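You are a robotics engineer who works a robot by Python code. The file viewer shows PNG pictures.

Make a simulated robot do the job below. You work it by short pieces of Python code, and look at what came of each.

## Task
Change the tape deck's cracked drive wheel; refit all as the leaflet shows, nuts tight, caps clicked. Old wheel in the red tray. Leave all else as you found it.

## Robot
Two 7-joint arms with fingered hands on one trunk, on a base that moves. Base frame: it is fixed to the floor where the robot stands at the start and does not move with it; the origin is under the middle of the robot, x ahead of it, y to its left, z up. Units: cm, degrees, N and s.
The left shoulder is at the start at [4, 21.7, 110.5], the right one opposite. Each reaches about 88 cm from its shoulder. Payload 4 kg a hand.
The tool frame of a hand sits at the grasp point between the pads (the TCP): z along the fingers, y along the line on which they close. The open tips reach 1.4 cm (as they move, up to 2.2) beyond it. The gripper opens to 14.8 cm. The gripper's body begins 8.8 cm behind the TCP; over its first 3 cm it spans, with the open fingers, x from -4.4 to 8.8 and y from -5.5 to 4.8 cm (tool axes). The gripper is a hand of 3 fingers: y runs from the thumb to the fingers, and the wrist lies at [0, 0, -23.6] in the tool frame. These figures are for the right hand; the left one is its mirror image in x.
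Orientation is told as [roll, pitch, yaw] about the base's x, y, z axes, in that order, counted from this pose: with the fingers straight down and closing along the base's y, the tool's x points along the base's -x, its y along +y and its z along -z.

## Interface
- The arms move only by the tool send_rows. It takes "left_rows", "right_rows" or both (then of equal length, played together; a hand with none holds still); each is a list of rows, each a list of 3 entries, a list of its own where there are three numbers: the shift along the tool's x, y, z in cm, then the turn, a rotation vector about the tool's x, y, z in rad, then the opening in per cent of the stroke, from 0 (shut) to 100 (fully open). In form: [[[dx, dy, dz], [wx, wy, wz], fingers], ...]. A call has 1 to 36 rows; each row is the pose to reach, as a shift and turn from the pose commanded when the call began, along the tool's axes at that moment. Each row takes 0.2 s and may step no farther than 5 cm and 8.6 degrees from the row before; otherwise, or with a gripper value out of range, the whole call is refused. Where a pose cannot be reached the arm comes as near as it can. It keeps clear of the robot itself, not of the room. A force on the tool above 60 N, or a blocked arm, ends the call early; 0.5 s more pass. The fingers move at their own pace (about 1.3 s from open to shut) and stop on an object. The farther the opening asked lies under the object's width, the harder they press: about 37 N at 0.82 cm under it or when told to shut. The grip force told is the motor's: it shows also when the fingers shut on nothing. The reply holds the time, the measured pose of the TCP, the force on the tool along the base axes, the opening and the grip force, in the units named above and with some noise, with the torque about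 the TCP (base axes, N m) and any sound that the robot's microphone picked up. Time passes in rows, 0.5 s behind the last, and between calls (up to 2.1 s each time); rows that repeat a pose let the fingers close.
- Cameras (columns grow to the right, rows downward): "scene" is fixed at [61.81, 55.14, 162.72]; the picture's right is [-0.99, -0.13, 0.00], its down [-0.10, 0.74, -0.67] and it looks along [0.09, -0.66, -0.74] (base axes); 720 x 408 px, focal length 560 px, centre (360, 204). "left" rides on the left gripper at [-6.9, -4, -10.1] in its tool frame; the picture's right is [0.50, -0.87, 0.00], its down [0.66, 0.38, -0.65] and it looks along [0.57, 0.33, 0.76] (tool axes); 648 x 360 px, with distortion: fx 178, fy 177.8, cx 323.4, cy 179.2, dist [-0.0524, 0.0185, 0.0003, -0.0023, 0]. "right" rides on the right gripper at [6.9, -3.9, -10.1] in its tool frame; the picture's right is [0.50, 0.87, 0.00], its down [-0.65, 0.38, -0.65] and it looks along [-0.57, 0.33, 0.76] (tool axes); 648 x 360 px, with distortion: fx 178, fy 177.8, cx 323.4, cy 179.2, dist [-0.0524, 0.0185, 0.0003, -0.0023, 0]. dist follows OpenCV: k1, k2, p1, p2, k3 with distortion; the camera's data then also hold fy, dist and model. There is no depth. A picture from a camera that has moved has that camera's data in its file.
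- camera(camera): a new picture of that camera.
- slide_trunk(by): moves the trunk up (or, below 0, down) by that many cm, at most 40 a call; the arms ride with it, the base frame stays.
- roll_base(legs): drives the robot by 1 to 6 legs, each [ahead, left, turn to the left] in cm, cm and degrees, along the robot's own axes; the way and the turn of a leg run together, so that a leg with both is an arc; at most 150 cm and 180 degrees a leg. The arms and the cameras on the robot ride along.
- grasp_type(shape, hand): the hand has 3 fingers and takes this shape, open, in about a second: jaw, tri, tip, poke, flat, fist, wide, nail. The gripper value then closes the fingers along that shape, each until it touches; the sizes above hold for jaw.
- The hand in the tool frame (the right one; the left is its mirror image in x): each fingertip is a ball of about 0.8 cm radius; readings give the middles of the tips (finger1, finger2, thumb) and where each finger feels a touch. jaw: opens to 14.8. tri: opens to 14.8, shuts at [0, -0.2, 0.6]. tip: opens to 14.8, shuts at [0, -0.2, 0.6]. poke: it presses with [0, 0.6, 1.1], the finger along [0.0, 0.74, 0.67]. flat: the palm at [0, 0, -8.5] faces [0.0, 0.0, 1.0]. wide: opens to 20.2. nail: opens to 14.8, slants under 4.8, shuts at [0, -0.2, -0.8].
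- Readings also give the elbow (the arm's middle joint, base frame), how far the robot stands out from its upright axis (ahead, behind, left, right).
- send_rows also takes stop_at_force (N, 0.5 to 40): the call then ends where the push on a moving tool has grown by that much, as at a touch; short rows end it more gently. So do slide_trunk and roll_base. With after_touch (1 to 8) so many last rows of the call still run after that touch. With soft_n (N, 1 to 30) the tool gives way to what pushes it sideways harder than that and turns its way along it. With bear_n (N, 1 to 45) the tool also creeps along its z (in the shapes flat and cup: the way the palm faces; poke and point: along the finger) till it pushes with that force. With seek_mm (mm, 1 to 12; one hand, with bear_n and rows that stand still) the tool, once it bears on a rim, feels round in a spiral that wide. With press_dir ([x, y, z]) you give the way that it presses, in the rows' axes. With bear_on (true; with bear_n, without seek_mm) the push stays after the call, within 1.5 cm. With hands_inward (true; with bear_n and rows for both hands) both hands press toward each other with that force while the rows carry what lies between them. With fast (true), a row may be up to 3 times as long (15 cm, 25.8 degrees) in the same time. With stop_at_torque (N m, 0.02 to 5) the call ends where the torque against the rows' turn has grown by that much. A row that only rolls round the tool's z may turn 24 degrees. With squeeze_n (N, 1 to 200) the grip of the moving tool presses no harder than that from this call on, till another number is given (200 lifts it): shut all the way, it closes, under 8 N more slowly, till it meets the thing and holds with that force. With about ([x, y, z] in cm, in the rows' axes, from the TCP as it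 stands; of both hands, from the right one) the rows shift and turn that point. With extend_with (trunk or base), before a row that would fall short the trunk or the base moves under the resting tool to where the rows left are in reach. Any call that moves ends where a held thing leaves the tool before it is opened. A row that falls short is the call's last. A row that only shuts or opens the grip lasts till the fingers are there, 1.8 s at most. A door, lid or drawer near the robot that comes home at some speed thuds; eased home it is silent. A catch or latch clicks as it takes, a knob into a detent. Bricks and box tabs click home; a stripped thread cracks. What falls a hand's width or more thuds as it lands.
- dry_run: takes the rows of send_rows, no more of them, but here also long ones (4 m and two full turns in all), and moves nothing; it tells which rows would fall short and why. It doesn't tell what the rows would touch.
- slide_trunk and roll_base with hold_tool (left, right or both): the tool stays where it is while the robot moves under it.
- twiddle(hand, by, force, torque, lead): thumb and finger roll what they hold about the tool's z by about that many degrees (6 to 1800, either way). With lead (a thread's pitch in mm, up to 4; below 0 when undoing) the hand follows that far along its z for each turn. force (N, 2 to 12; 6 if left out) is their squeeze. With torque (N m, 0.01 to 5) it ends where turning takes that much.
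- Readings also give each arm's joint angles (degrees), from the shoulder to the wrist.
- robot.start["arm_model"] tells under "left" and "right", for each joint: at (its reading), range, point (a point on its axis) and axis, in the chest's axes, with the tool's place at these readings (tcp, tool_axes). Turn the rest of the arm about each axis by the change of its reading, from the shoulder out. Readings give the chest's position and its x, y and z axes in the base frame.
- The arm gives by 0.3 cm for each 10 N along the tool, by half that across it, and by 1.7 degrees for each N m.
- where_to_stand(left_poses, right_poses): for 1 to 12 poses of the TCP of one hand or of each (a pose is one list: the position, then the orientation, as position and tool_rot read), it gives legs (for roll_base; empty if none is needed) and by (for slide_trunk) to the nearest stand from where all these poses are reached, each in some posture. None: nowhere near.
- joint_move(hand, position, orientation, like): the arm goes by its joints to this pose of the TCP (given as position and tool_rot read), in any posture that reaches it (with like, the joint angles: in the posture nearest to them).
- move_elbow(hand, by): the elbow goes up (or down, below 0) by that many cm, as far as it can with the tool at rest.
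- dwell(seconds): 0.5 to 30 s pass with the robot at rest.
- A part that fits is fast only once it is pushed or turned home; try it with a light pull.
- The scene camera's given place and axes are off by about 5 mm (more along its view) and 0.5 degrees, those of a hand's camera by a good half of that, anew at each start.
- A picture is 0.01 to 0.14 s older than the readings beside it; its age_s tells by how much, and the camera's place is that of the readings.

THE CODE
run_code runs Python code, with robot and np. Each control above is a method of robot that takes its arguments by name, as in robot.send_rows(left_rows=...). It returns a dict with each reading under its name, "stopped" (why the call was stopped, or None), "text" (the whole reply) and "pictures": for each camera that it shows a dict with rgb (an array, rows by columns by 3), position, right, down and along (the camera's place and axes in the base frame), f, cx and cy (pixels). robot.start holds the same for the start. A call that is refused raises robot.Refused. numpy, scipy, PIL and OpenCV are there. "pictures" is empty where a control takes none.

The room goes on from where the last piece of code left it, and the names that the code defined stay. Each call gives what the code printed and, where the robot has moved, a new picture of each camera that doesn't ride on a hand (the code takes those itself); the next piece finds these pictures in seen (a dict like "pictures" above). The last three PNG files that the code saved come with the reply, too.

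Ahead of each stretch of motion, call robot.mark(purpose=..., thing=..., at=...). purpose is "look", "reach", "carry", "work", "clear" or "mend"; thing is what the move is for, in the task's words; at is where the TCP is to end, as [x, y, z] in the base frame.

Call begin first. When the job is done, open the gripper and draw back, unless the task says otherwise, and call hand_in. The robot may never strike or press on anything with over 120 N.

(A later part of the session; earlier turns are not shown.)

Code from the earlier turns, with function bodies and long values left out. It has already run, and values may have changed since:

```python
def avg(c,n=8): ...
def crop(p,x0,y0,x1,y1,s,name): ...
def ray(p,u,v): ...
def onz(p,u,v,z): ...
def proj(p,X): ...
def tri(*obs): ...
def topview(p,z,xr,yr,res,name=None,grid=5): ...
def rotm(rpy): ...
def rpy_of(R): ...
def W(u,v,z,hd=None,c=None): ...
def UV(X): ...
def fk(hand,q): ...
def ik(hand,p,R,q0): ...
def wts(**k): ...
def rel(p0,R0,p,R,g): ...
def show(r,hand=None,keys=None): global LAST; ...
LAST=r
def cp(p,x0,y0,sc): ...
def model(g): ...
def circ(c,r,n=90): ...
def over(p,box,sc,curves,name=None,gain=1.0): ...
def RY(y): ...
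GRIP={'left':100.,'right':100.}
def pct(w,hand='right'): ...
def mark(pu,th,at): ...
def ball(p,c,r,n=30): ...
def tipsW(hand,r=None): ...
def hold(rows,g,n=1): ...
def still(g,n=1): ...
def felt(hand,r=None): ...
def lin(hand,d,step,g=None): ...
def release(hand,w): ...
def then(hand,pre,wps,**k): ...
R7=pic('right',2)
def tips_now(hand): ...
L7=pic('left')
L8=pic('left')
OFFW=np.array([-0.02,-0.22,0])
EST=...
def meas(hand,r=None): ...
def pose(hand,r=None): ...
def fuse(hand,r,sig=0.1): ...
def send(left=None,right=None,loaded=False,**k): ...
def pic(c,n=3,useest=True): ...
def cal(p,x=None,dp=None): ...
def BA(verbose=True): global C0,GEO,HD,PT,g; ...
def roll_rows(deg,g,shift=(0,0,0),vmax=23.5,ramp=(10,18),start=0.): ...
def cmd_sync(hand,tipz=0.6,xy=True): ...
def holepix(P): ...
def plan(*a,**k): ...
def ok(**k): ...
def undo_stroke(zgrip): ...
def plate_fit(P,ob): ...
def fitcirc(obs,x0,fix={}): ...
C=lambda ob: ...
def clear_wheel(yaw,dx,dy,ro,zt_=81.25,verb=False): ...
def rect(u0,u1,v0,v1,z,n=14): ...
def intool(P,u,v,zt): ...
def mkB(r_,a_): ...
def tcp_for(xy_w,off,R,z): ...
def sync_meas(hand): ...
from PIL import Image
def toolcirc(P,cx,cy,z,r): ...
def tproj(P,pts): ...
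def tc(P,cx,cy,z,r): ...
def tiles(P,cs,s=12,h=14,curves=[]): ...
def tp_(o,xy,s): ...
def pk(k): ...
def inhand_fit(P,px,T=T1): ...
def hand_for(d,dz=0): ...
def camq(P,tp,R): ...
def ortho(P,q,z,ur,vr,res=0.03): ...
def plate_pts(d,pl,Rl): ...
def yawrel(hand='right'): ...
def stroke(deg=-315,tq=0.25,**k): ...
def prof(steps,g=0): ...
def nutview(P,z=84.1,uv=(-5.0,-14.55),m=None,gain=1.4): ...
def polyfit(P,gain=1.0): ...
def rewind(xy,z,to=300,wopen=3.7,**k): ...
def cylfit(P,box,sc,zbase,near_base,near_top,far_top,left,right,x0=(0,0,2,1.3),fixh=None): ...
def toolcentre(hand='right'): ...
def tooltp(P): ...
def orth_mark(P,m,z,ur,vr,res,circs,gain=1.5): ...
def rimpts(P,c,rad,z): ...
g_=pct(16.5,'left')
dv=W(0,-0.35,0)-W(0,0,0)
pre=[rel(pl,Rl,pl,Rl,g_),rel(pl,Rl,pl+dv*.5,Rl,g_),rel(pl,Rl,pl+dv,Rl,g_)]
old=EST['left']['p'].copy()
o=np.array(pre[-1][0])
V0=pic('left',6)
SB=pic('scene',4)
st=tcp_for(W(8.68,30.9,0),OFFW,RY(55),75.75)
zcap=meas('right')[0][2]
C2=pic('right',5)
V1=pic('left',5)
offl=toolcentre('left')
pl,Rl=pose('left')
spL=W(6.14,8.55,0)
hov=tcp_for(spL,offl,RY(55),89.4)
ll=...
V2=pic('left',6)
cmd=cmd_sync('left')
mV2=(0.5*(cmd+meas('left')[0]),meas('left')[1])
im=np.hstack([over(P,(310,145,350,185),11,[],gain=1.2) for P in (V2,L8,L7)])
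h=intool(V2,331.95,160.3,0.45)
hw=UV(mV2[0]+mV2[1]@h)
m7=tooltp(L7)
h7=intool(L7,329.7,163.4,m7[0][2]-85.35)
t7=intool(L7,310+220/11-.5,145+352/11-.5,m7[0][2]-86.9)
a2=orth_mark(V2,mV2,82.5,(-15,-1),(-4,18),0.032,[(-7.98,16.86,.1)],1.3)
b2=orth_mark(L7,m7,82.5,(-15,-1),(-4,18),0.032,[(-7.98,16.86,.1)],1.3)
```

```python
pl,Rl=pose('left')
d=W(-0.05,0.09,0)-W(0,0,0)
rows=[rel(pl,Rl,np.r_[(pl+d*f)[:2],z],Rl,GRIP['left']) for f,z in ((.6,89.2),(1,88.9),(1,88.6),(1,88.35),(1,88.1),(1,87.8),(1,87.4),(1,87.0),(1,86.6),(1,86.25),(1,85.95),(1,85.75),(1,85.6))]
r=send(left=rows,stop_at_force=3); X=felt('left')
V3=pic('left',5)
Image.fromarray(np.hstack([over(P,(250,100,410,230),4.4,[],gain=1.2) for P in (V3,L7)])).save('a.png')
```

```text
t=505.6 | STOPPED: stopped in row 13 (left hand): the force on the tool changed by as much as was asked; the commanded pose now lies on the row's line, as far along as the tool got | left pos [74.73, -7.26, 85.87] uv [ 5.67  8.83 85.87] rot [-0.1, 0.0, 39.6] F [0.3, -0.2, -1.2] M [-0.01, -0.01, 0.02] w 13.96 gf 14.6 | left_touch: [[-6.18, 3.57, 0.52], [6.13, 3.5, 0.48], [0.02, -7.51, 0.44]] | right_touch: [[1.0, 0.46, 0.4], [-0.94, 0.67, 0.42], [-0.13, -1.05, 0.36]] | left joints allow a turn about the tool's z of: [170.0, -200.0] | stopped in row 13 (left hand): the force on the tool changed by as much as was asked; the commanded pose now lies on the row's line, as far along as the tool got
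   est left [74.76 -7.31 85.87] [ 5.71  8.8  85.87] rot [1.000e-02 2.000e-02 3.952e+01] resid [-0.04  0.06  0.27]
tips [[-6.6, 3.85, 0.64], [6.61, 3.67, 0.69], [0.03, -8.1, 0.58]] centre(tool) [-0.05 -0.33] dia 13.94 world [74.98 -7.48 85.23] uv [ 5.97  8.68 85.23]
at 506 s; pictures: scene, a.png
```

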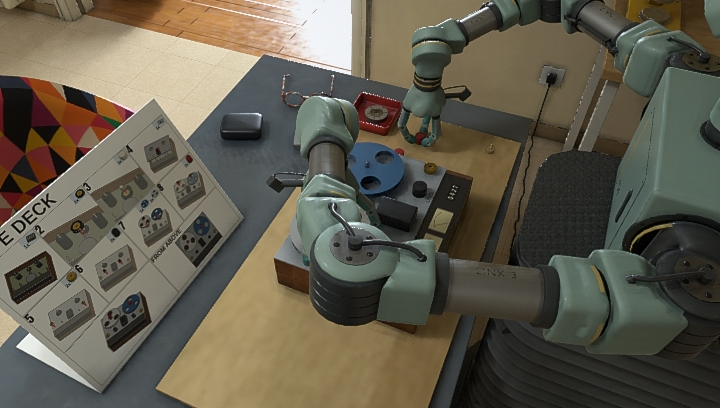

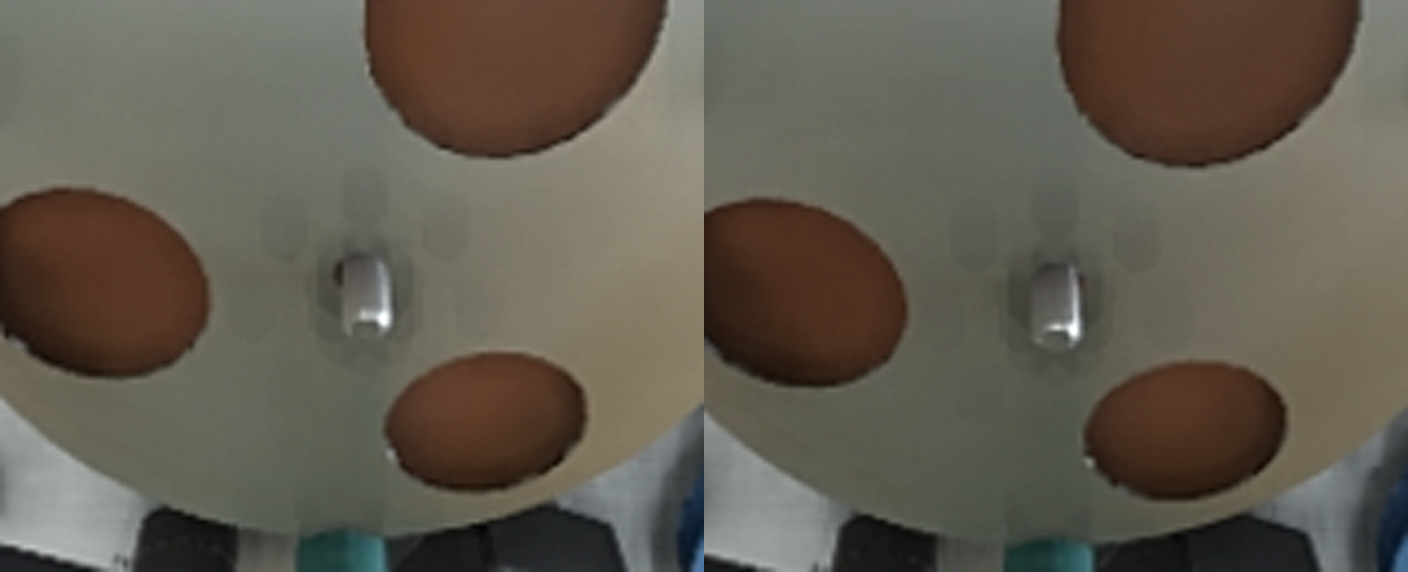

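```python
cmd_sync('left'); pl,Rl=pose('left'); print(UV(pl))
g_=pct(16.5,'left')
dv=Rl@np.array([0,-0.3,0])
pre=[rel(pl,Rl,pl,Rl,g_),rel(pl,Rl,pl+dv*.5,Rl,g_),rel(pl,Rl,pl+dv,Rl,g_)]
parkL=W(-4,35,96)
old=EST['left']['p'].copy(); EST['left']['p']=pl+dv
ll=then('left',pre,[dict(p=pl+dv+[0,0,6],v=2.8,b=2.5),dict(p=parkL)],vend=0.6)
EST['left']['p']=old
o=np.array(pre[-1][0]); ll=pre+[[[float(x) for x in np.array(r_[0])+o],r_[1],r_[2]] for r_ in ll[3:]]
print(len(ll),np.array([UV(pl+Rl@np.array(r_[0])) for r_ in ll]).round(1).tolist())
cmd_sync('right'); p0,R0=pose('right'); off=np.array([-0.04,0.15])
hov=tcp_for(W(6.14,8.53,0),off,RY(0),91.2)
rr=plan('right',[dict(p=p0+[0,0,9],v=3.4,b=3),dict(p=W(3,-23,91.8),b=4),dict(p=np.r_[hov[:2],91.8],b=2),dict(p=hov,R=RY(0))])
rr=still(0,4)+rr
print(len(rr),np.array([UV(p0+R0@np.array(r_[0])) for r_ in rr]).round(1).tolist())
ll=ll+[ll[-1]]*(len(rr)-len(ll))
ok(left=ll,right=rr)
mark('carry','red cap',np.r_[hov[:2],87.1])
r=send(left=ll,right=rr); X=felt('right')
C3=pic('right',6); cmd=cmd_sync('right'); zc3=0.5*(cmd[2]+meas('right')[0][2]); print(UV(cmd),zcap)
Image.fromarray(over(C3,(282,115,362,195),12,[],gain=1.3)).save('b.png')
```

```text
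[ 5.74  8.8  85.84]
14 [[5.7, 8.8, 85.8], [5.9, 8.7, 85.8], [6.0, 8.6, 85.8], [6.0, 8.6, 87.1], [6.0, 8.6, 89.5], [5.7, 9.4, 91.5], [4.9, 11.6, 92.3], [3.4, 15.3, 92.9], [1.8, 19.6, 93.6], [0.2, 23.8, 94.2], [-1.4, 28.0, 94.9], [-2.7, 31.5, 95.4], [-3.6, 33.9, 95.8], [-4.0, 35.0, 96.0]]
20 [[2.2, -31.6, 76.0], [2.2, -31.6, 76.0], [2.2, -31.6, 76.0], [2.2, -31.6, 76.0], [2.2, -31.6, 77.2], [2.2, -31.6, 79.5], [2.2, -31.5, 82.6], [2.3, -30.9, 84.8], [2.4, -29.4, 86.7], [2.7, -26.6, 88.9], [3.0, -23.1, 91.1], [3.4, -19.0, 91.8], [3.8, -14.6, 91.8], [4.2, -10.3, 91.8], [4.7, -6.0, 91.8], [5.1, -1.6, 91.8], [5.5, 2.6, 91.8], [5.8, 5.9, 91.8], [6.1, 8.0, 91.8], [6.1, 8.4, 91.2]]
t=512.1 | left pos [72.37, 20.57, 95.78] uv [-4.06 35.01 95.78] rot [-0.1, 0.1, 39.6] F [0.0, 0.6, -0.3] M [-0.01, -0.01, 0.0] w 16.21 gf 0.1 | right pos [75.01, -7.87, 91.24] uv [ 6.1   8.32 91.24] rot [0.2, 0.0, -15.3] F [0.7, 0.2, 0.6] M [0.0, 0.0, 0.01] w 1.86 gf 27.8 | right_touch: [[0.84, 0.56, 0.31], [-1.09, 0.73, 0.5], [-0.09, -1.01, 0.47]] | left joints allow a turn about the tool's z of: [140.0, -230.0] | right joints allow a turn about the tool's z of: [50.0, -290.0]
   est left [72.41 20.55 95.94] [-4.02 35.   95.94] rot [-2.000e-02  4.000e-02  3.954e+01] resid [-0.05  0.03 -0.22]
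   est right [75.02 -7.83 91.21] [ 6.1   8.36 91.21] rot [  0.05   0.   -15.48] resid [-0.01 -0.06  0.04]
tips [[1.36, 0.69, 0.42], [-1.4, 0.91, 0.48], [0.01, -1.27, 0.4]] centre(tool) [-0.07  0.23] dia 1.4 world [75.13 -7.67 90.81] uv [ 6.17  8.55 90.81]
[ 5.95  8.31 91.3 ] 75.95
at 512 s; pictures: scene, b.png
```

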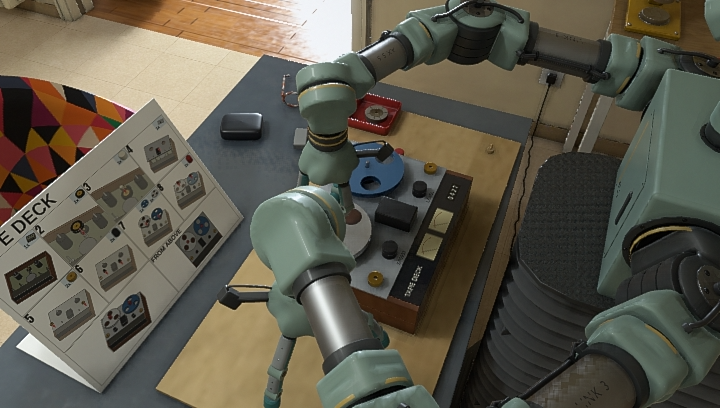

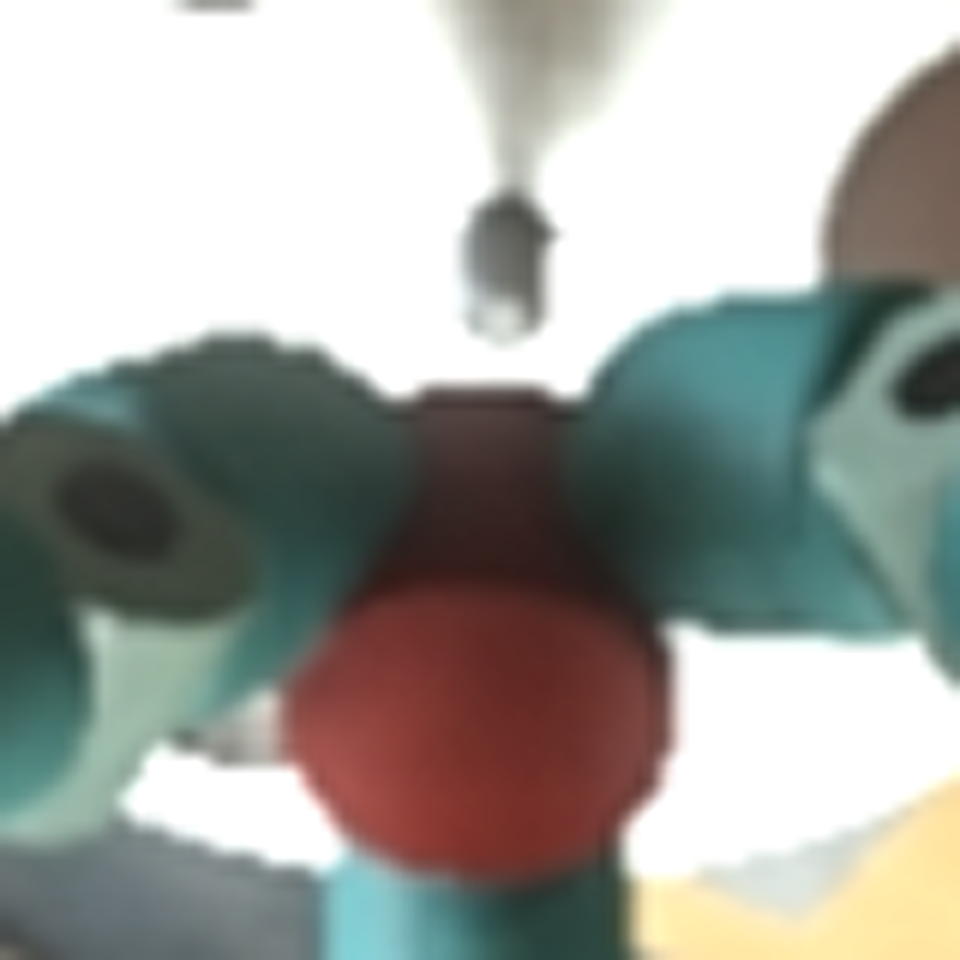

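```python
cf3=cylfit(C3,(282,115),12,zcap-74.25,376,580,886,277,678,x0=(0,0,2.2,1.15))
cf3b=cylfit(C3,(282,115),12,zcap-74.25,None,580,886,277,678,x0=(0,0,2.2,1.15),fixh=2.24)
c=cp(C3,282,115,12)
print('base',intool(*c(508,234),zc3-85.35).round(2),'top',intool(*c(503,315),zc3-86.9).round(2))
Image.fromarray(np.hstack([over(C3,(302,120,342,160),16,[],gain=0.9),over(C2,(302,135,342,175),16,[],gain=1.6)])).save('a.png')
for k in ['R3','R4','R5','R6','R7','R8','R9','R10','R11','R12']:
    P=globals()[k]; tp,Rt=tooltp(P); print(k,UV(tp))
```

```text
x,y,h,r [-0.19  0.09  2.22  1.18] res [-0.   -0.04  0.05  0.04 -0.04  0.  ]
x,y,h,r [-0.18  0.08  2.2   1.18] res [-0.04  0.05  0.04 -0.04  0.  ]
base [-0.04  0.23  5.92] top [0.03 0.15 4.37]
R3 [ 6.13 -8.59 86.9 ]
R4 [ 6.1  -8.54 90.54]
R5 [  4.97 -24.65  75.82]
R6 [ 6.13  8.61 87.24]
R7 [ 5.97  8.49 87.05]
R8 [ 6.06  8.39 90.41]
R9 [ -1.01 -32.11  89.02]
R10 [ -1.05 -32.08  89.05]
R11 [ -1.02 -32.11  89.02]
R12 [-4.88 -8.18 84.57]
at 512 s; pictures: a.png
```

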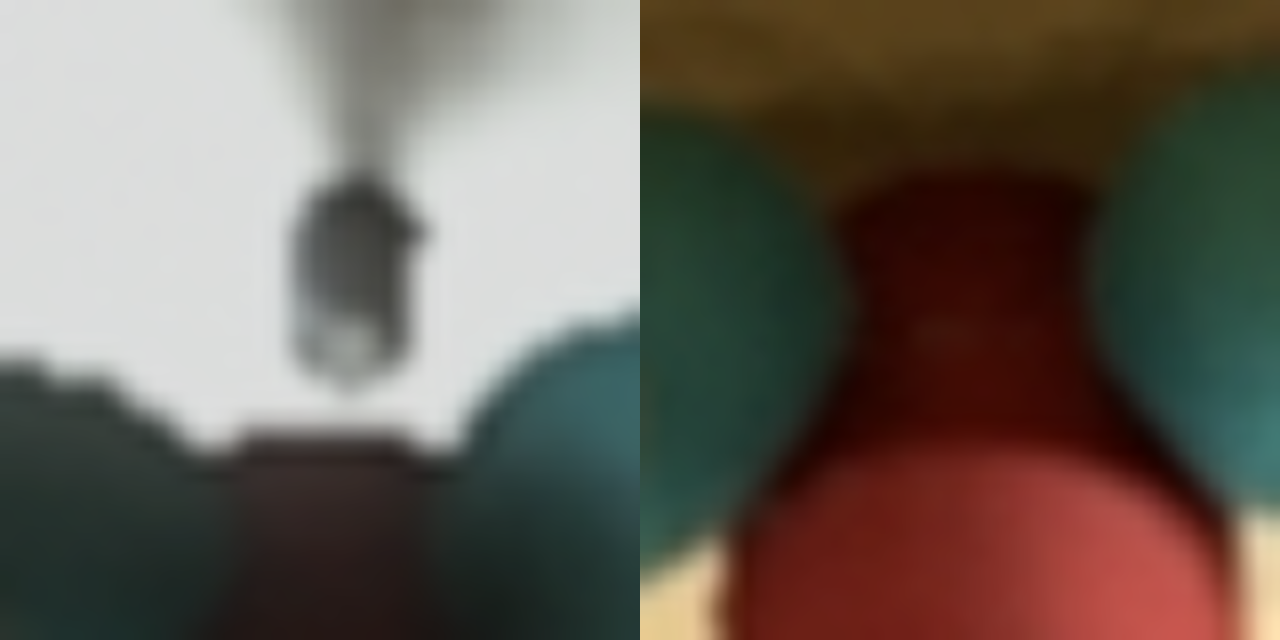

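```python
p0,R0=pose('right')
d=R0@np.array([0.15,0.09,0])
mark('work','red cap',np.r_[(p0+d)[:2],87.0])
rows=[rel(p0,R0,np.r_[(p0+d*f)[:2],z],R0,0) for f,z in ((.5,90.8),(1,90.3),(1,89.8),(1,89.3),(1,88.9),(1,88.6),(1,88.3),(1,88.0),(1,87.7),(1,87.4),(1,87.15),(1,86.95),(1,86.8),(1,86.7))]
r=send(right=rows,stop_at_force=9,squeeze_n=28); X=felt('right')
C4=pic('right',5)
im=np.hstack([over(P,(282,125,362,205),9,[],gain=1.1) for P in (C4,R7)]); Image.fromarray(im).save('a.png')
```

```text
t=514.8 | STOPPED: stopped in row 11 (right hand): the force on the tool changed by as much as was asked; the commanded pose now lies on the row's line, as far along as the tool got | right pos [74.86, -7.66, 88.16] uv [ 5.9   8.48 88.16] rot [0.2, -0.3, -15.3] F [1.5, -0.1, -1.4] M [0.01, -0.03, -0.03] w 1.86 gf 27.8 | right_touch: [[0.87, 0.63, 0.4], [-1.06, 0.73, 0.52], [-0.06, -1.08, 0.4]] | right joints allow a turn about the tool's z of: [50.0, -290.0] | stopped in row 11 (right hand): the force on the tool changed by as much as was asked; the commanded pose now lies on the row's line, as far along as the tool got
   est right [74.77 -7.7  88.16] [ 5.82  8.42 88.16] rot [  0.09  -0.07 -15.43] resid [0.12 0.05 1.46]
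tips [[1.36, 0.69, 0.42], [-1.4, 0.91, 0.48], [0.01, -1.27, 0.4]] centre(tool) [-0.07  0.23] dia 1.4 world [74.99 -7.46 87.73] uv [ 5.97  8.71 87.73]
at 515 s; pictures: scene, a.png
```

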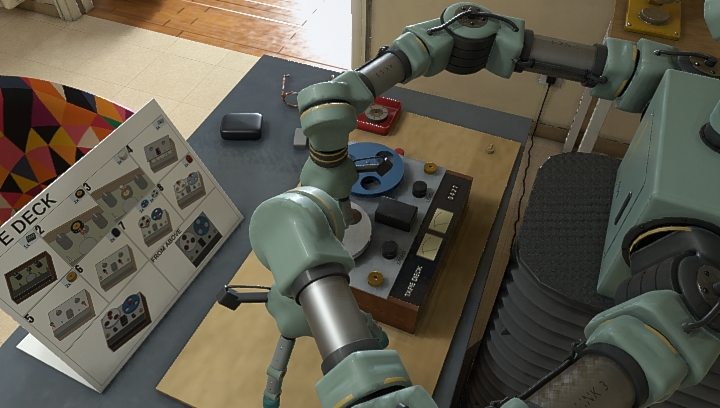

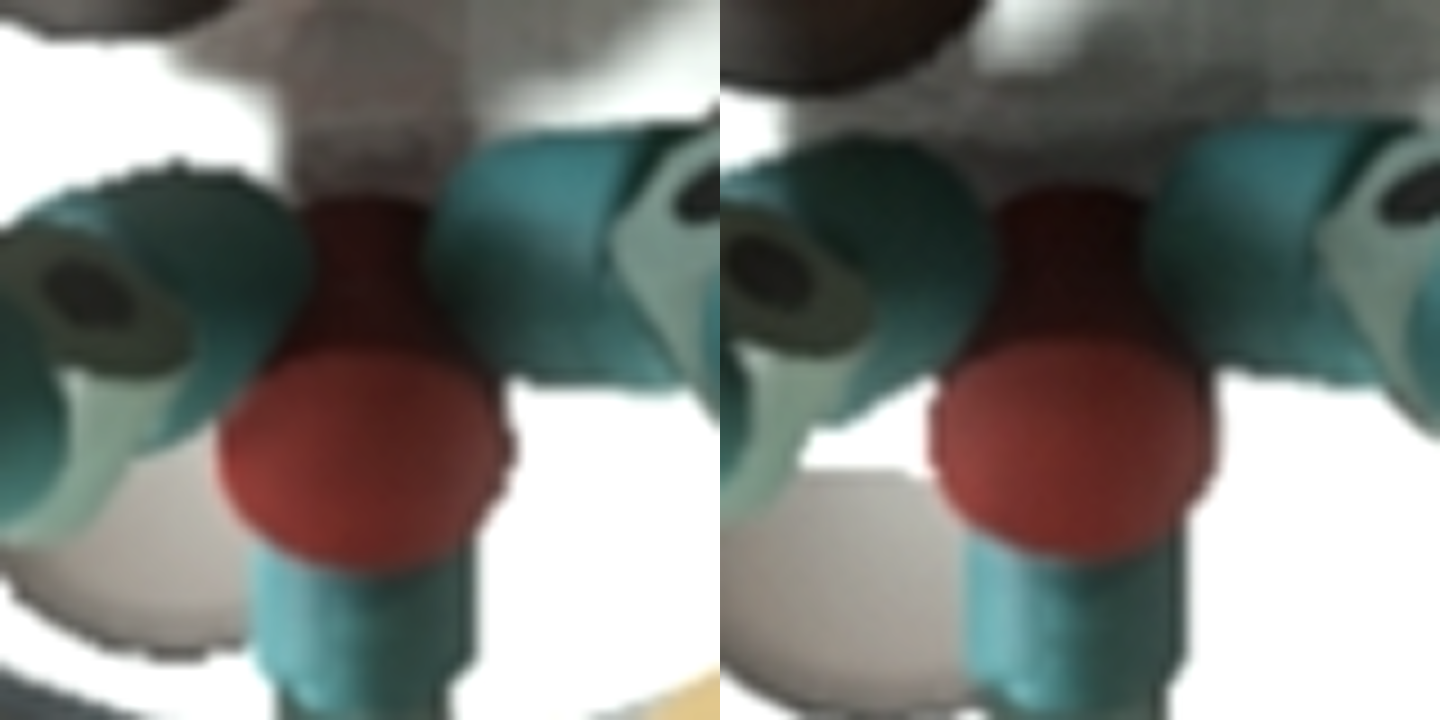

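```python
C4=pic('right',8); Rm=meas('right')[1]
m3=(np.r_[W(6.05,8.32,0)[:2],91.26],RY(0.2)); m4=(np.r_[W(5.9,8.48,0)[:2],88.16],RY(0.2))
a=orth_mark(C3,m3,85.35,(-1.5,13.5),(1,16),0.0215,[(6.14,8.53,.4),(6.14,8.53,7.3)],0.95)
b=orth_mark(C4,m4,85.35,(-1.5,13.5),(1,16),0.0215,[(6.14,8.53,.4),(6.14,8.53,7.3)],0.95)
Image.fromarray(np.hstack([a,b])).save('a.png')
print(robot.dry_run(right_rows=still(0))['text'])
```

```text
every row is in reach
right fingertips at the last pose, as now bent (base frame): [[73.6, -6.6, 87.8], [76.4, -7.2, 87.7], [74.4, -8.9, 87.8]]
at 515 s; pictures: scene, a.png
```

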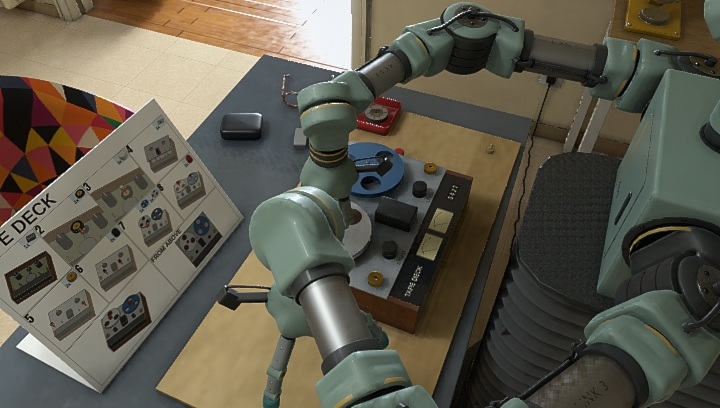

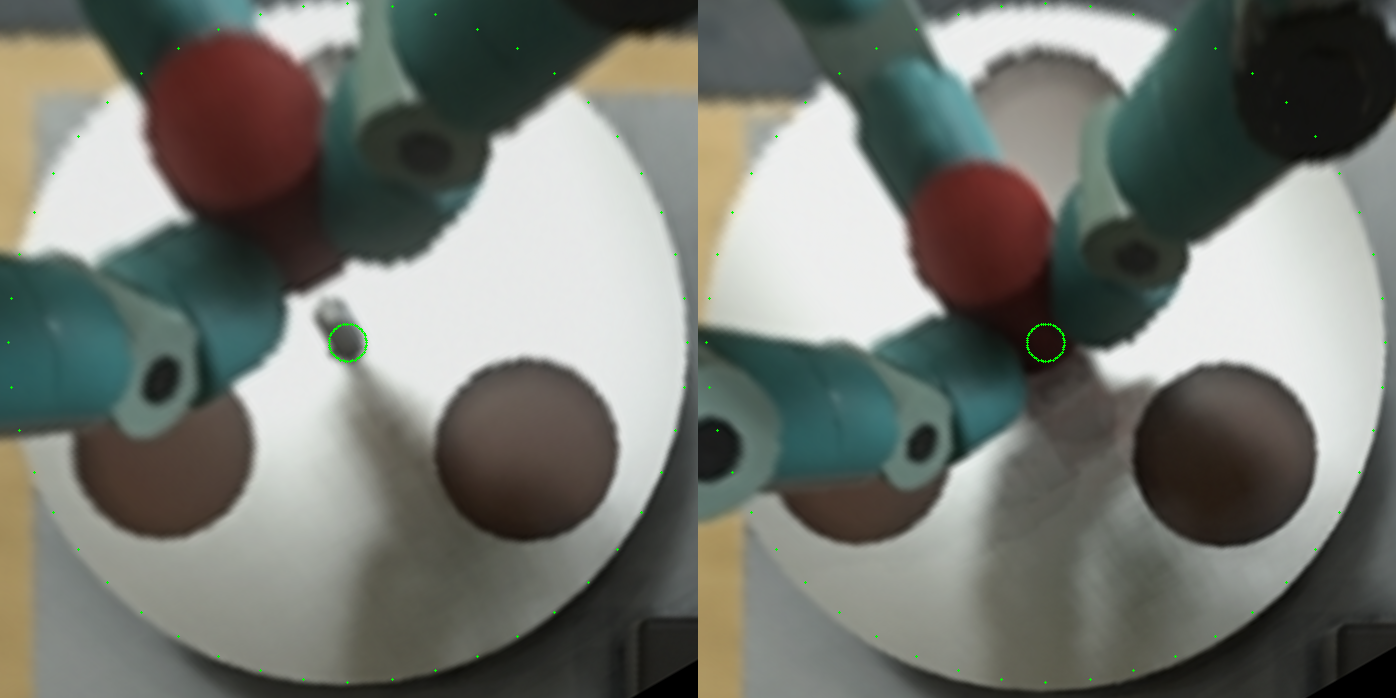

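```python
cmd_sync('right'); p0,R0=pose('right'); print(UV(p0))
d=W(0.05,-0.05,0)-W(0,0,0)
rows=[rel(p0,R0,np.r_[(p0+d)[:2],z],R0,0) for z in (88.05,87.85,87.65,87.45,87.25,87.05,86.9,86.75)]
r=send(right=rows,stop_at_force=15,squeeze_n=32); X=felt('right')
C5=pic('right',5)
im=np.hstack([over(P,(282,125,362,205),9,[],gain=1.1) for P in (C5,R7)]); Image.fromarray(im).save('a.png')
```

```text
[ 5.81  8.44 88.2 ]
t=517.0 | right pos [75.0, -7.6, 87.02] uv [ 6.02  8.58 87.02] rot [0.4, -0.2, -15.3] F [3.8, 0.9, 6.4] M [0.04, -0.04, 0.02] w 1.86 gf 32.2 | right_touch: [[0.92, 0.6, 0.43], [-1.12, 0.72, 0.45], [-0.07, -0.95, 0.44]] | right joints allow a turn about the tool's z of: [50.0, -300.0]
   est right [74.8  -7.73 86.76] [ 5.86  8.4  86.76] rot [  0.09  -0.07 -15.43] resid [0.2  0.13 0.27]
tips [[1.29, 0.85, 0.46], [-1.4, 0.91, 0.48], [0.05, -1.24, 0.39]] centre(tool) [-0.07  0.24] dia 1.38 world [75.13 -7.38 86.58] uv [ 6.09  8.82 86.58]
at 517 s; pictures: scene, a.png
```

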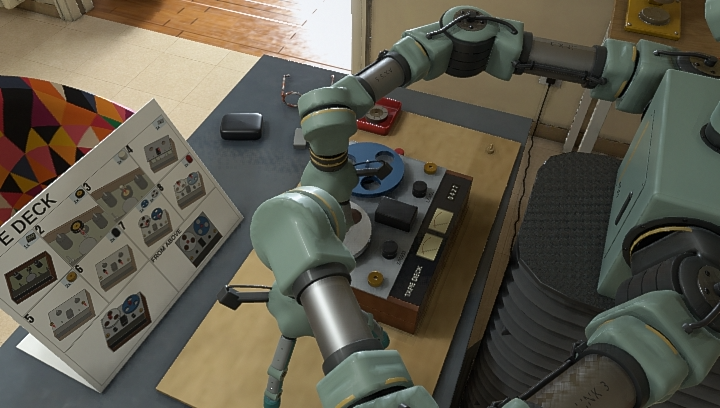

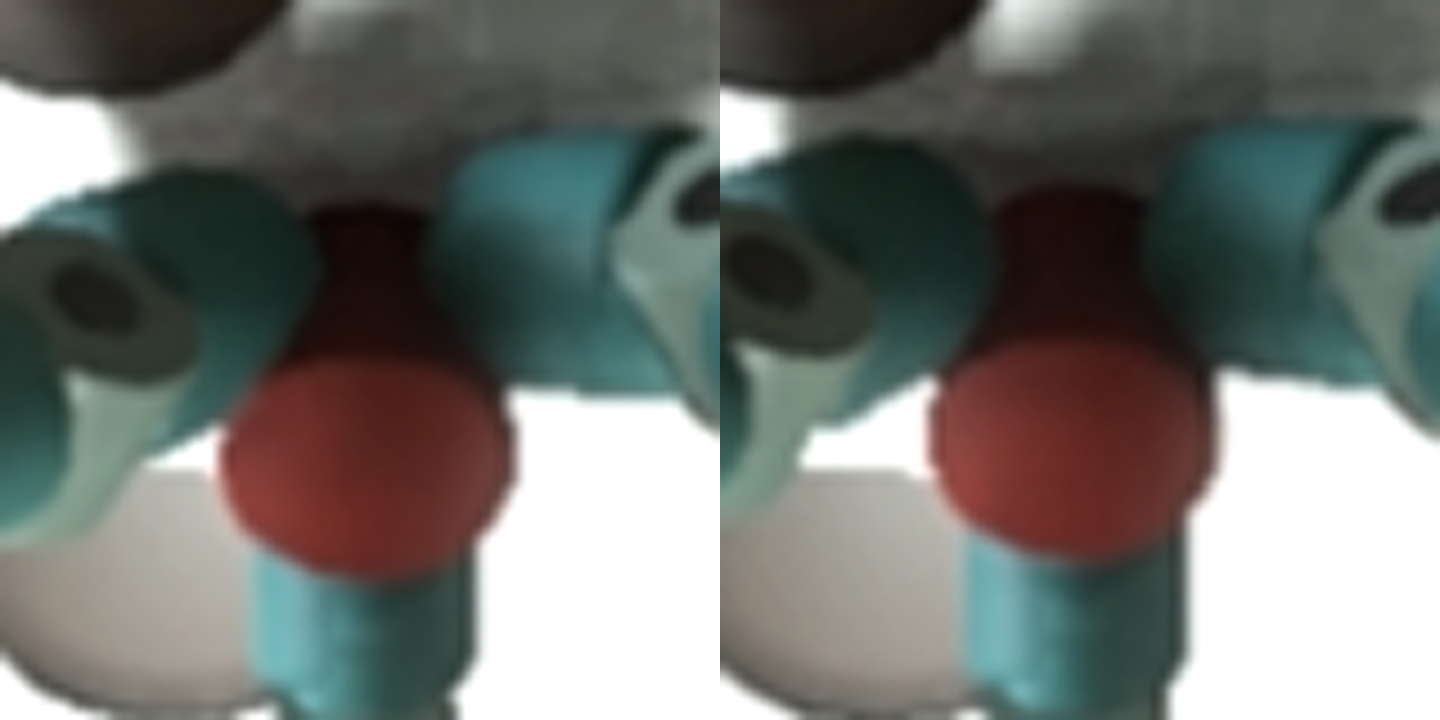

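```python
p0,R0=pose('right')
d=np.array([0.13,0.06,0])
rows=[rel(p0,R0,np.r_[(p0+d)[:2],z],R0,0) for z in (86.65,86.52,86.4,86.3)]
r=send(right=rows,stop_at_force=12); X=felt('right')
C6=pic('right',5)
im=np.hstack([over(P,(282,125,362,205),9,[],gain=1.1) for P in (C6,R7)]); Image.fromarray(im).save('a.png')
```

```text
t=518.4 | right pos [74.99, -7.69, 86.77] uv [ 6.03  8.49 86.77] rot [0.3, -0.1, -15.4] F [0.8, -1.5, 9.3] M [0.02, -0.07, 0.0] w 1.87 gf 32.6 | right_touch: [[0.82, 0.58, 0.38], [-1.13, 0.73, 0.52], [-0.13, -0.96, 0.42]] | right joints allow a turn about the tool's z of: [50.0, -300.0] | heard: snap
   est right [74.94 -7.67 86.32] [ 5.98  8.49 86.32] rot [  0.09  -0.07 -15.43] resid [ 0.06 -0.02  0.47]
tips [[1.34, 0.69, 0.34], [-1.4, 0.91, 0.48], [0.05, -1.24, 0.39]] centre(tool) [-0.07  0.24] dia 1.37 world [75.13 -7.48 86.37] uv [ 6.11  8.73 86.37]
at 518 s; pictures: scene, a.png
```

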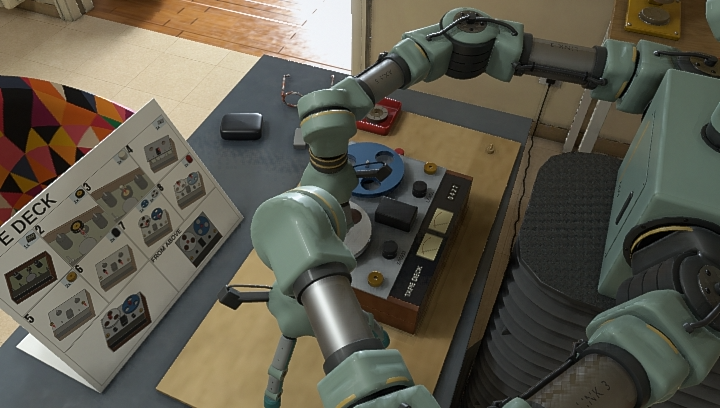

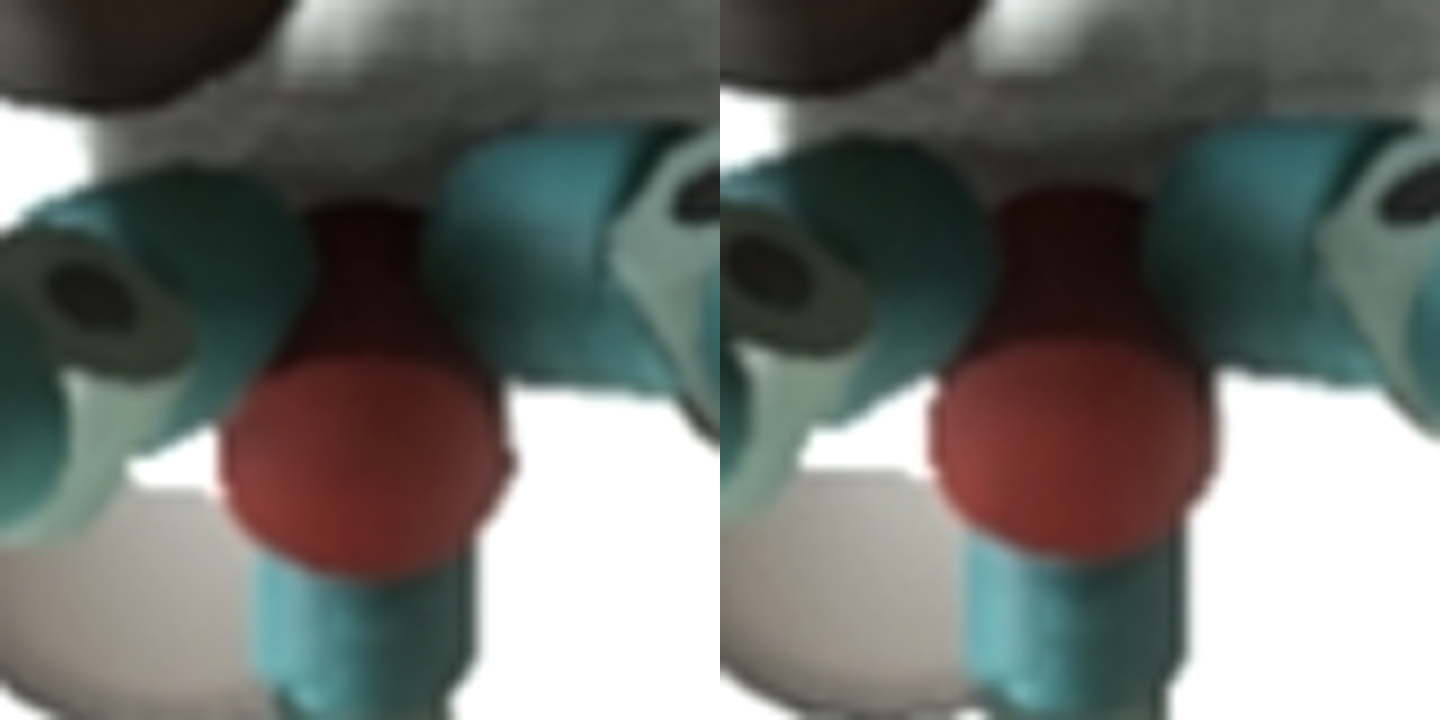

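```python
cmd_sync('right'); p0,R0=pose('right'); print(UV(p0))
cr=W(4.88,-24.45,0); up=np.array([0,0,0.5])
pre=[rel(p0,R0,p0+up,R0,pct(3.7))]*3
old=EST['right']['p'].copy(); EST['right']['p']=p0+up
rr=then('right',pre,[dict(p=np.r_[p0[:2],91.5],v=2.8,b=2.0),dict(p=W(4.9,-22.5,90.5),R=RY(0),b=4),dict(p=cr+[0,0,80.3],g=pct(3.9),v=3.2)],vend=0.8)
EST['right']['p']=old
o=np.array(pre[-1][0]); rr=pre+[[[float(x) for x in np.array(r_[0])+o],r_[1],r_[2]] for r_ in rr[3:]]
print(len(rr),np.array([UV(p0+R0@np.array(r_[0])) for r_ in rr]).round(1).tolist()); ok(right=rr)
mark('reach','second red cap',cr+[0,0,76])
r=send(right=rr,squeeze_n=28)
D0=pic('right',6); cmd=cmd_sync('right'); zd0=0.5*(meas('right')[0][2]+cmd[2]); print(UV(cmd))
Image.fromarray(over(D0,(292,110,352,170),14,[],gain=1.5)).save('a.png')
```

```text
[ 6.01  8.49 86.27]
18 [[6.0, 8.5, 86.8], [6.0, 8.5, 86.8], [6.0, 8.5, 86.8], [6.0, 8.5, 88.0], [6.0, 8.4, 90.2], [6.0, 7.1, 91.4], [5.8, 4.0, 91.4], [5.7, -0.3, 91.2], [5.5, -4.8, 91.1], [5.4, -9.2, 90.9], [5.2, -13.6, 90.8], [5.1, -17.7, 90.6], [5.0, -20.5, 90.3], [4.9, -22.1, 89.2], [4.9, -23.1, 87.2], [4.9, -23.7, 84.2], [4.9, -24.2, 81.6], [4.9, -24.4, 80.3]]
t=523.1 | right pos [65.04, -39.13, 80.41] uv [  4.87 -24.47  80.41] rot [0.1, 0.1, -15.3] F [-0.8, -0.5, 0.3] M [0.01, 0.01, 0.02] w 3.94 gf 0.1 | right joints allow a turn about the tool's z of: [80.0, -290.0]
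   est right [ 65.05 -39.12  80.33] [  4.88 -24.46  80.33] rot [  0.02   0.03 -15.48] resid [-0.02 -0.02  0.11]
[  4.85 -24.42  80.28]
at 523 s; pictures: scene, a.png
```

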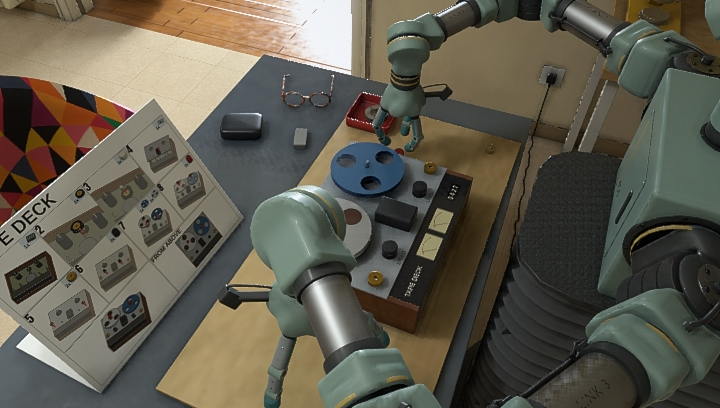

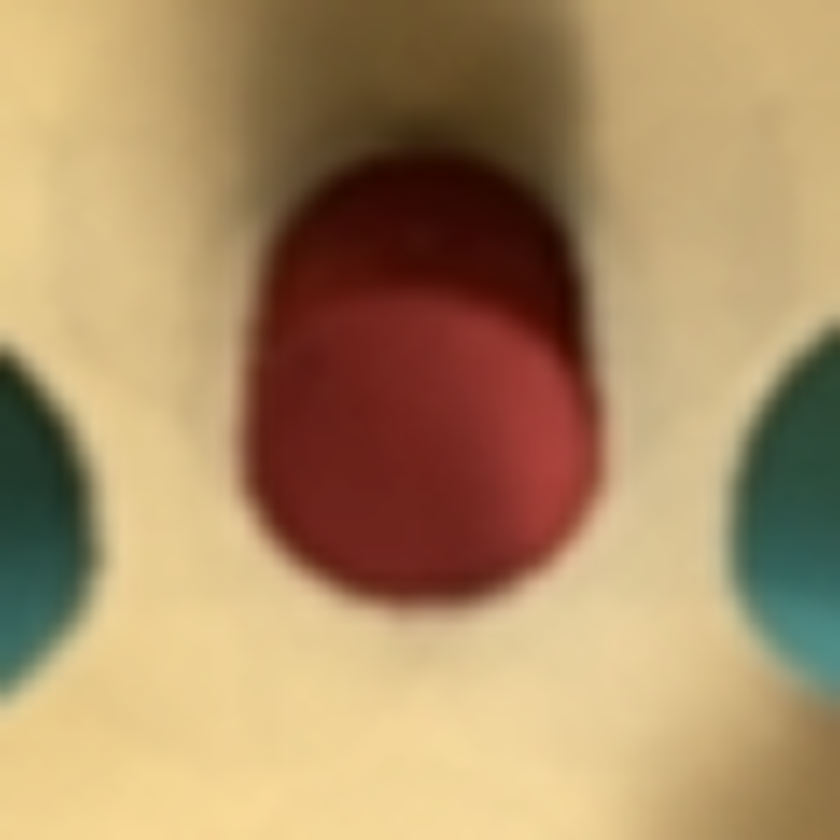

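```python
cf=cylfit(D0,(292,110),14,zd0-74.25,146,288,610,238,606,x0=(0,0,2.2,1.15))
assert np.linalg.norm(cf[:2])<0.6
p0,R0=pose('right')
tgt=p0+R0@np.array([cf[0],cf[1],0]); tgt[2]=76.05
rr=plan('right',[dict(p=np.r_[tgt[:2],78.8],b=0.5),dict(p=tgt,R=RY(0))],vmax=1.1,vend=0.3)
r=send(right=rr)
r=send(right=still(0),squeeze_n=28); X=felt('right'); zcap=0.5*(meas('right')[0][2]+pose('right')[0][2])
D1=pic('right',4)
off=toolcentre()
assert LAST['right_gripper_force']>8 and LAST['right_width']>1.5 and np.linalg.norm(off)<0.4
p0,R0=pose('right')
hov=tcp_for(W(6.13,-8.55,0),off*0.6,RY(0),91.0)
rows=plan('right',[dict(p=p0+[0,0,15.2],v=3.6,b=4),dict(p=np.r_[hov[:2],91.6],b=2),dict(p=hov,R=RY(0))],vmax=3.8)
print(np.array([UV(p0+R0@np.array(r_[0])) for r_ in rows]).round(1).tolist()); ok(right=rows)
mark('carry','second red cap',np.r_[hov[:2],86.9])
r=send(right=rows); X=felt('right')
D2=pic('right',6); cmd=cmd_sync('right'); zd2=0.5*(cmd[2]+meas('right')[0][2]); print(UV(cmd),zcap)
Image.fromarray(over(D2,(282,115,362,195),12,[],gain=1.3)).save('b.png')
```

```text
x,y,h,r [ 0.04 -0.04  2.16  1.16] res [-0.   -0.1   0.11  0.09 -0.09 -0.  ]
t=524.4 | right pos [64.88, -39.12, 75.98] uv [  4.71 -24.5   75.98] rot [0.1, 0.1, -15.3] F [-0.1, -0.1, 0.3] M [-0.03, -0.01, -0.03] w 3.94 gf 0.0 | right joints allow a turn about the tool's z of: [80.0, -290.0]
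   est right [ 64.97 -39.11  76.04] [  4.79 -24.47  76.04] rot [  0.02   0.03 -15.48] resid [-0.11 -0.02 -0.07]
t=525.8 | right pos [64.87, -39.13, 75.98] uv [  4.7  -24.51  75.98] rot [0.1, 0.1, -15.3] F [0.2, -0.1, -0.9] M [-0.01, 0.0, -0.02] w 1.88 gf 28.2 | left_mean force: [-0.09, 0.05, 0.32] | right_mean force: [-0.06, -0.22, 0.11] | right_touch: [[0.86, 0.62, 0.34], [-1.14, 0.72, 0.46], [-0.07, -1.0, 0.35]] | right joints allow a turn about the tool's z of: [80.0, -290.0]
   est right [ 64.95 -39.11  76.03] [  4.77 -24.48  76.03] rot [  0.04   0.04 -15.43] resid [-0.1  -0.02 -0.06]
tips [[1.37, 0.74, 0.53], [-1.55, 0.89, 0.5], [-0.02, -1.47, 0.55]] centre(tool) [-0.12  0.14] dia 1.62 world [ 65.03 -39.03  75.45] uv [  4.83 -24.38  75.45]
[[4.8, -24.5, 77.2], [4.8, -24.5, 79.5], [4.8, -24.5, 82.8], [4.8, -24.5, 86.2], [4.8, -24.2, 89.0], [4.9, -23.2, 90.5], [5.0, -21.4, 91.2], [5.3, -18.0, 91.4], [5.6, -14.4, 91.5], [5.8, -11.1, 91.5], [6.0, -9.0, 91.6], [6.1, -8.6, 91.0]]
t=529.5 | right pos [70.66, -24.06, 91.1] uv [ 6.25 -8.44 91.1 ] rot [0.0, -0.2, -15.8] F [-0.5, -0.7, -0.2] M [0.01, -0.01, 0.0] w 1.99 gf 28.2 | right_touch: [[0.74, 0.72, 0.4], [-1.23, 0.77, 0.42], [-0.11, -0.98, 0.39]] | right joints allow a turn about the tool's z of: [80.0, -290.0]
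   est right [ 70.47 -24.16  91.02] [ 6.09 -8.6  91.02] rot [ -0.    -0.05 -15.6 ] resid [0.23 0.13 0.1 ]
tips [[1.15, 0.71, 0.36], [-1.68, 0.84, 0.45], [-0.01, -1.35, 0.51]] centre(tool) [-0.29  0.17] dia 1.48 world [ 70.99 -23.98  90.66] uv [ 6.54 -8.28 90.66]
[ 6.1  -8.61 90.97] 76.00257164495197
at 530 s; pictures: scene, b.png
```

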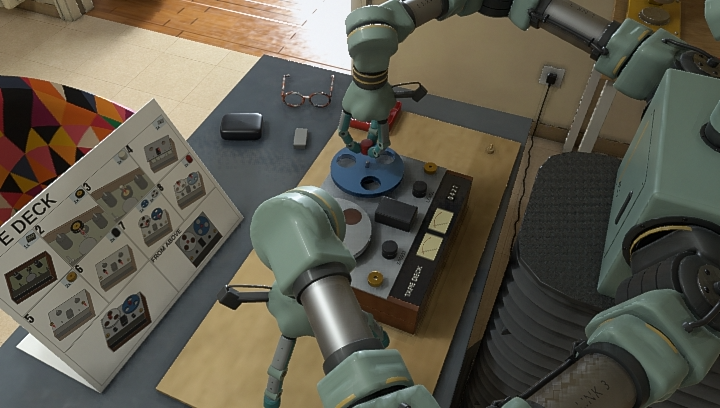

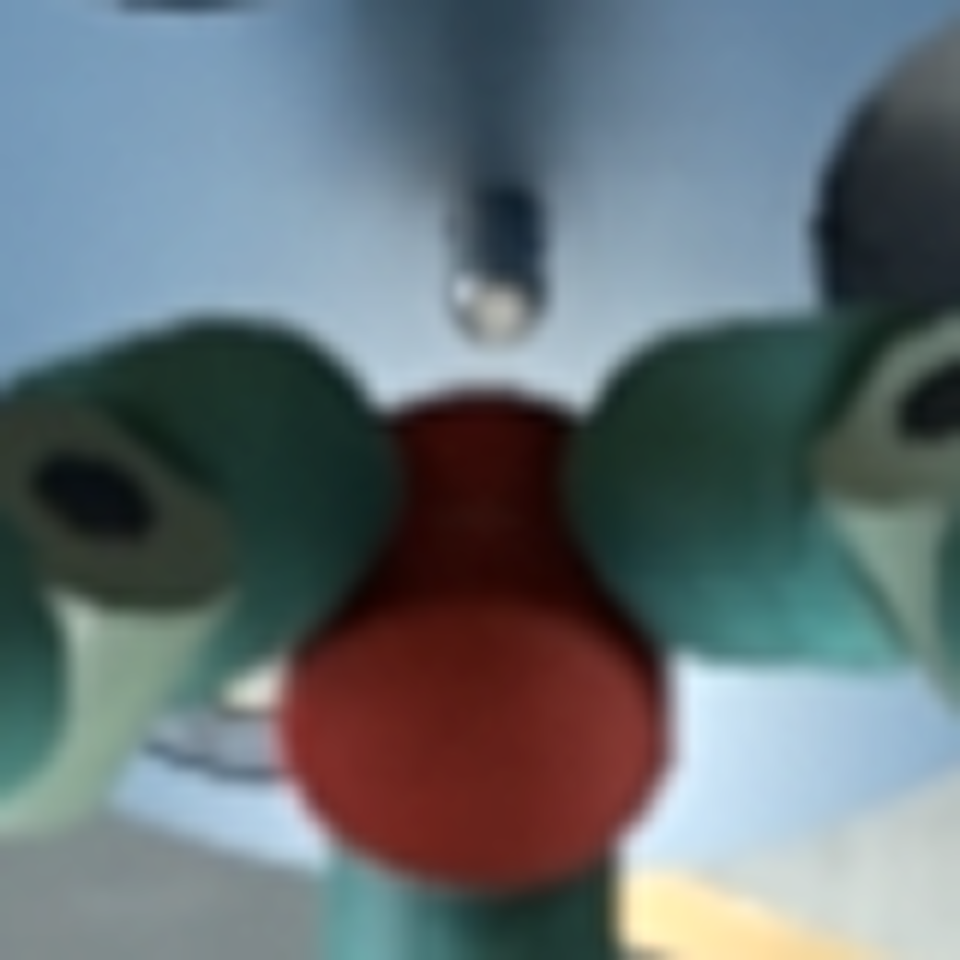

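```python
cf3=cylfit(D2,(282,115),12,zcap-74.25,385,592,897,275,675,x0=(0,0,2.2,1.15))
c=cp(D2,282,115,12)
b=intool(*c(498,225),zd2-85.35); t=intool(*c(496,312),zd2-86.78); print('base',b.round(2),'top',t.round(2))
d=0.5*(b+t)[:2]-cf3[:2]; print(d); assert np.linalg.norm(d)<0.6
p0,R0=pose('right'); dd=R0@np.r_[d*0.8,0]
r=send(right=[rel(p0,R0,p0+dd*.6-[0,0,.4],R0,0),rel(p0,R0,p0+dd-[0,0,.9],R0,0)])
D3=pic('right',6); zd3=zd2-0.9
Image.fromarray(over(D3,(282,115,362,195),12,[],gain=1.3)).save('b.png')
```

```text
x,y,h,r [-0.29  0.13  2.26  1.19] res [-0.   -0.02  0.02  0.01 -0.01  0.  ]
base [0.09 0.06 5.69] top [0.08 0.06 4.26]
[ 0.37403428 -0.06643131]
t=530.5 | right pos [70.3, -24.05, 90.06] uv [ 5.9  -8.53 90.06] rot [0.0, -0.2, -15.8] F [-0.5, 0.0, -0.5] M [0.01, 0.04, 0.01] w 1.98 gf 27.8 | right_touch: [[0.78, 0.7, 0.49], [-1.23, 0.72, 0.49], [-0.14, -1.03, 0.39]] | right joints allow a turn about the tool's z of: [70.0, -290.0]
   est right [ 70.2  -24.13  90.07] [ 5.82 -8.64 90.07] rot [ -0.    -0.09 -15.65] resid [ 0.13  0.1  -0.01]
at 530 s; pictures: scene, b.png
```

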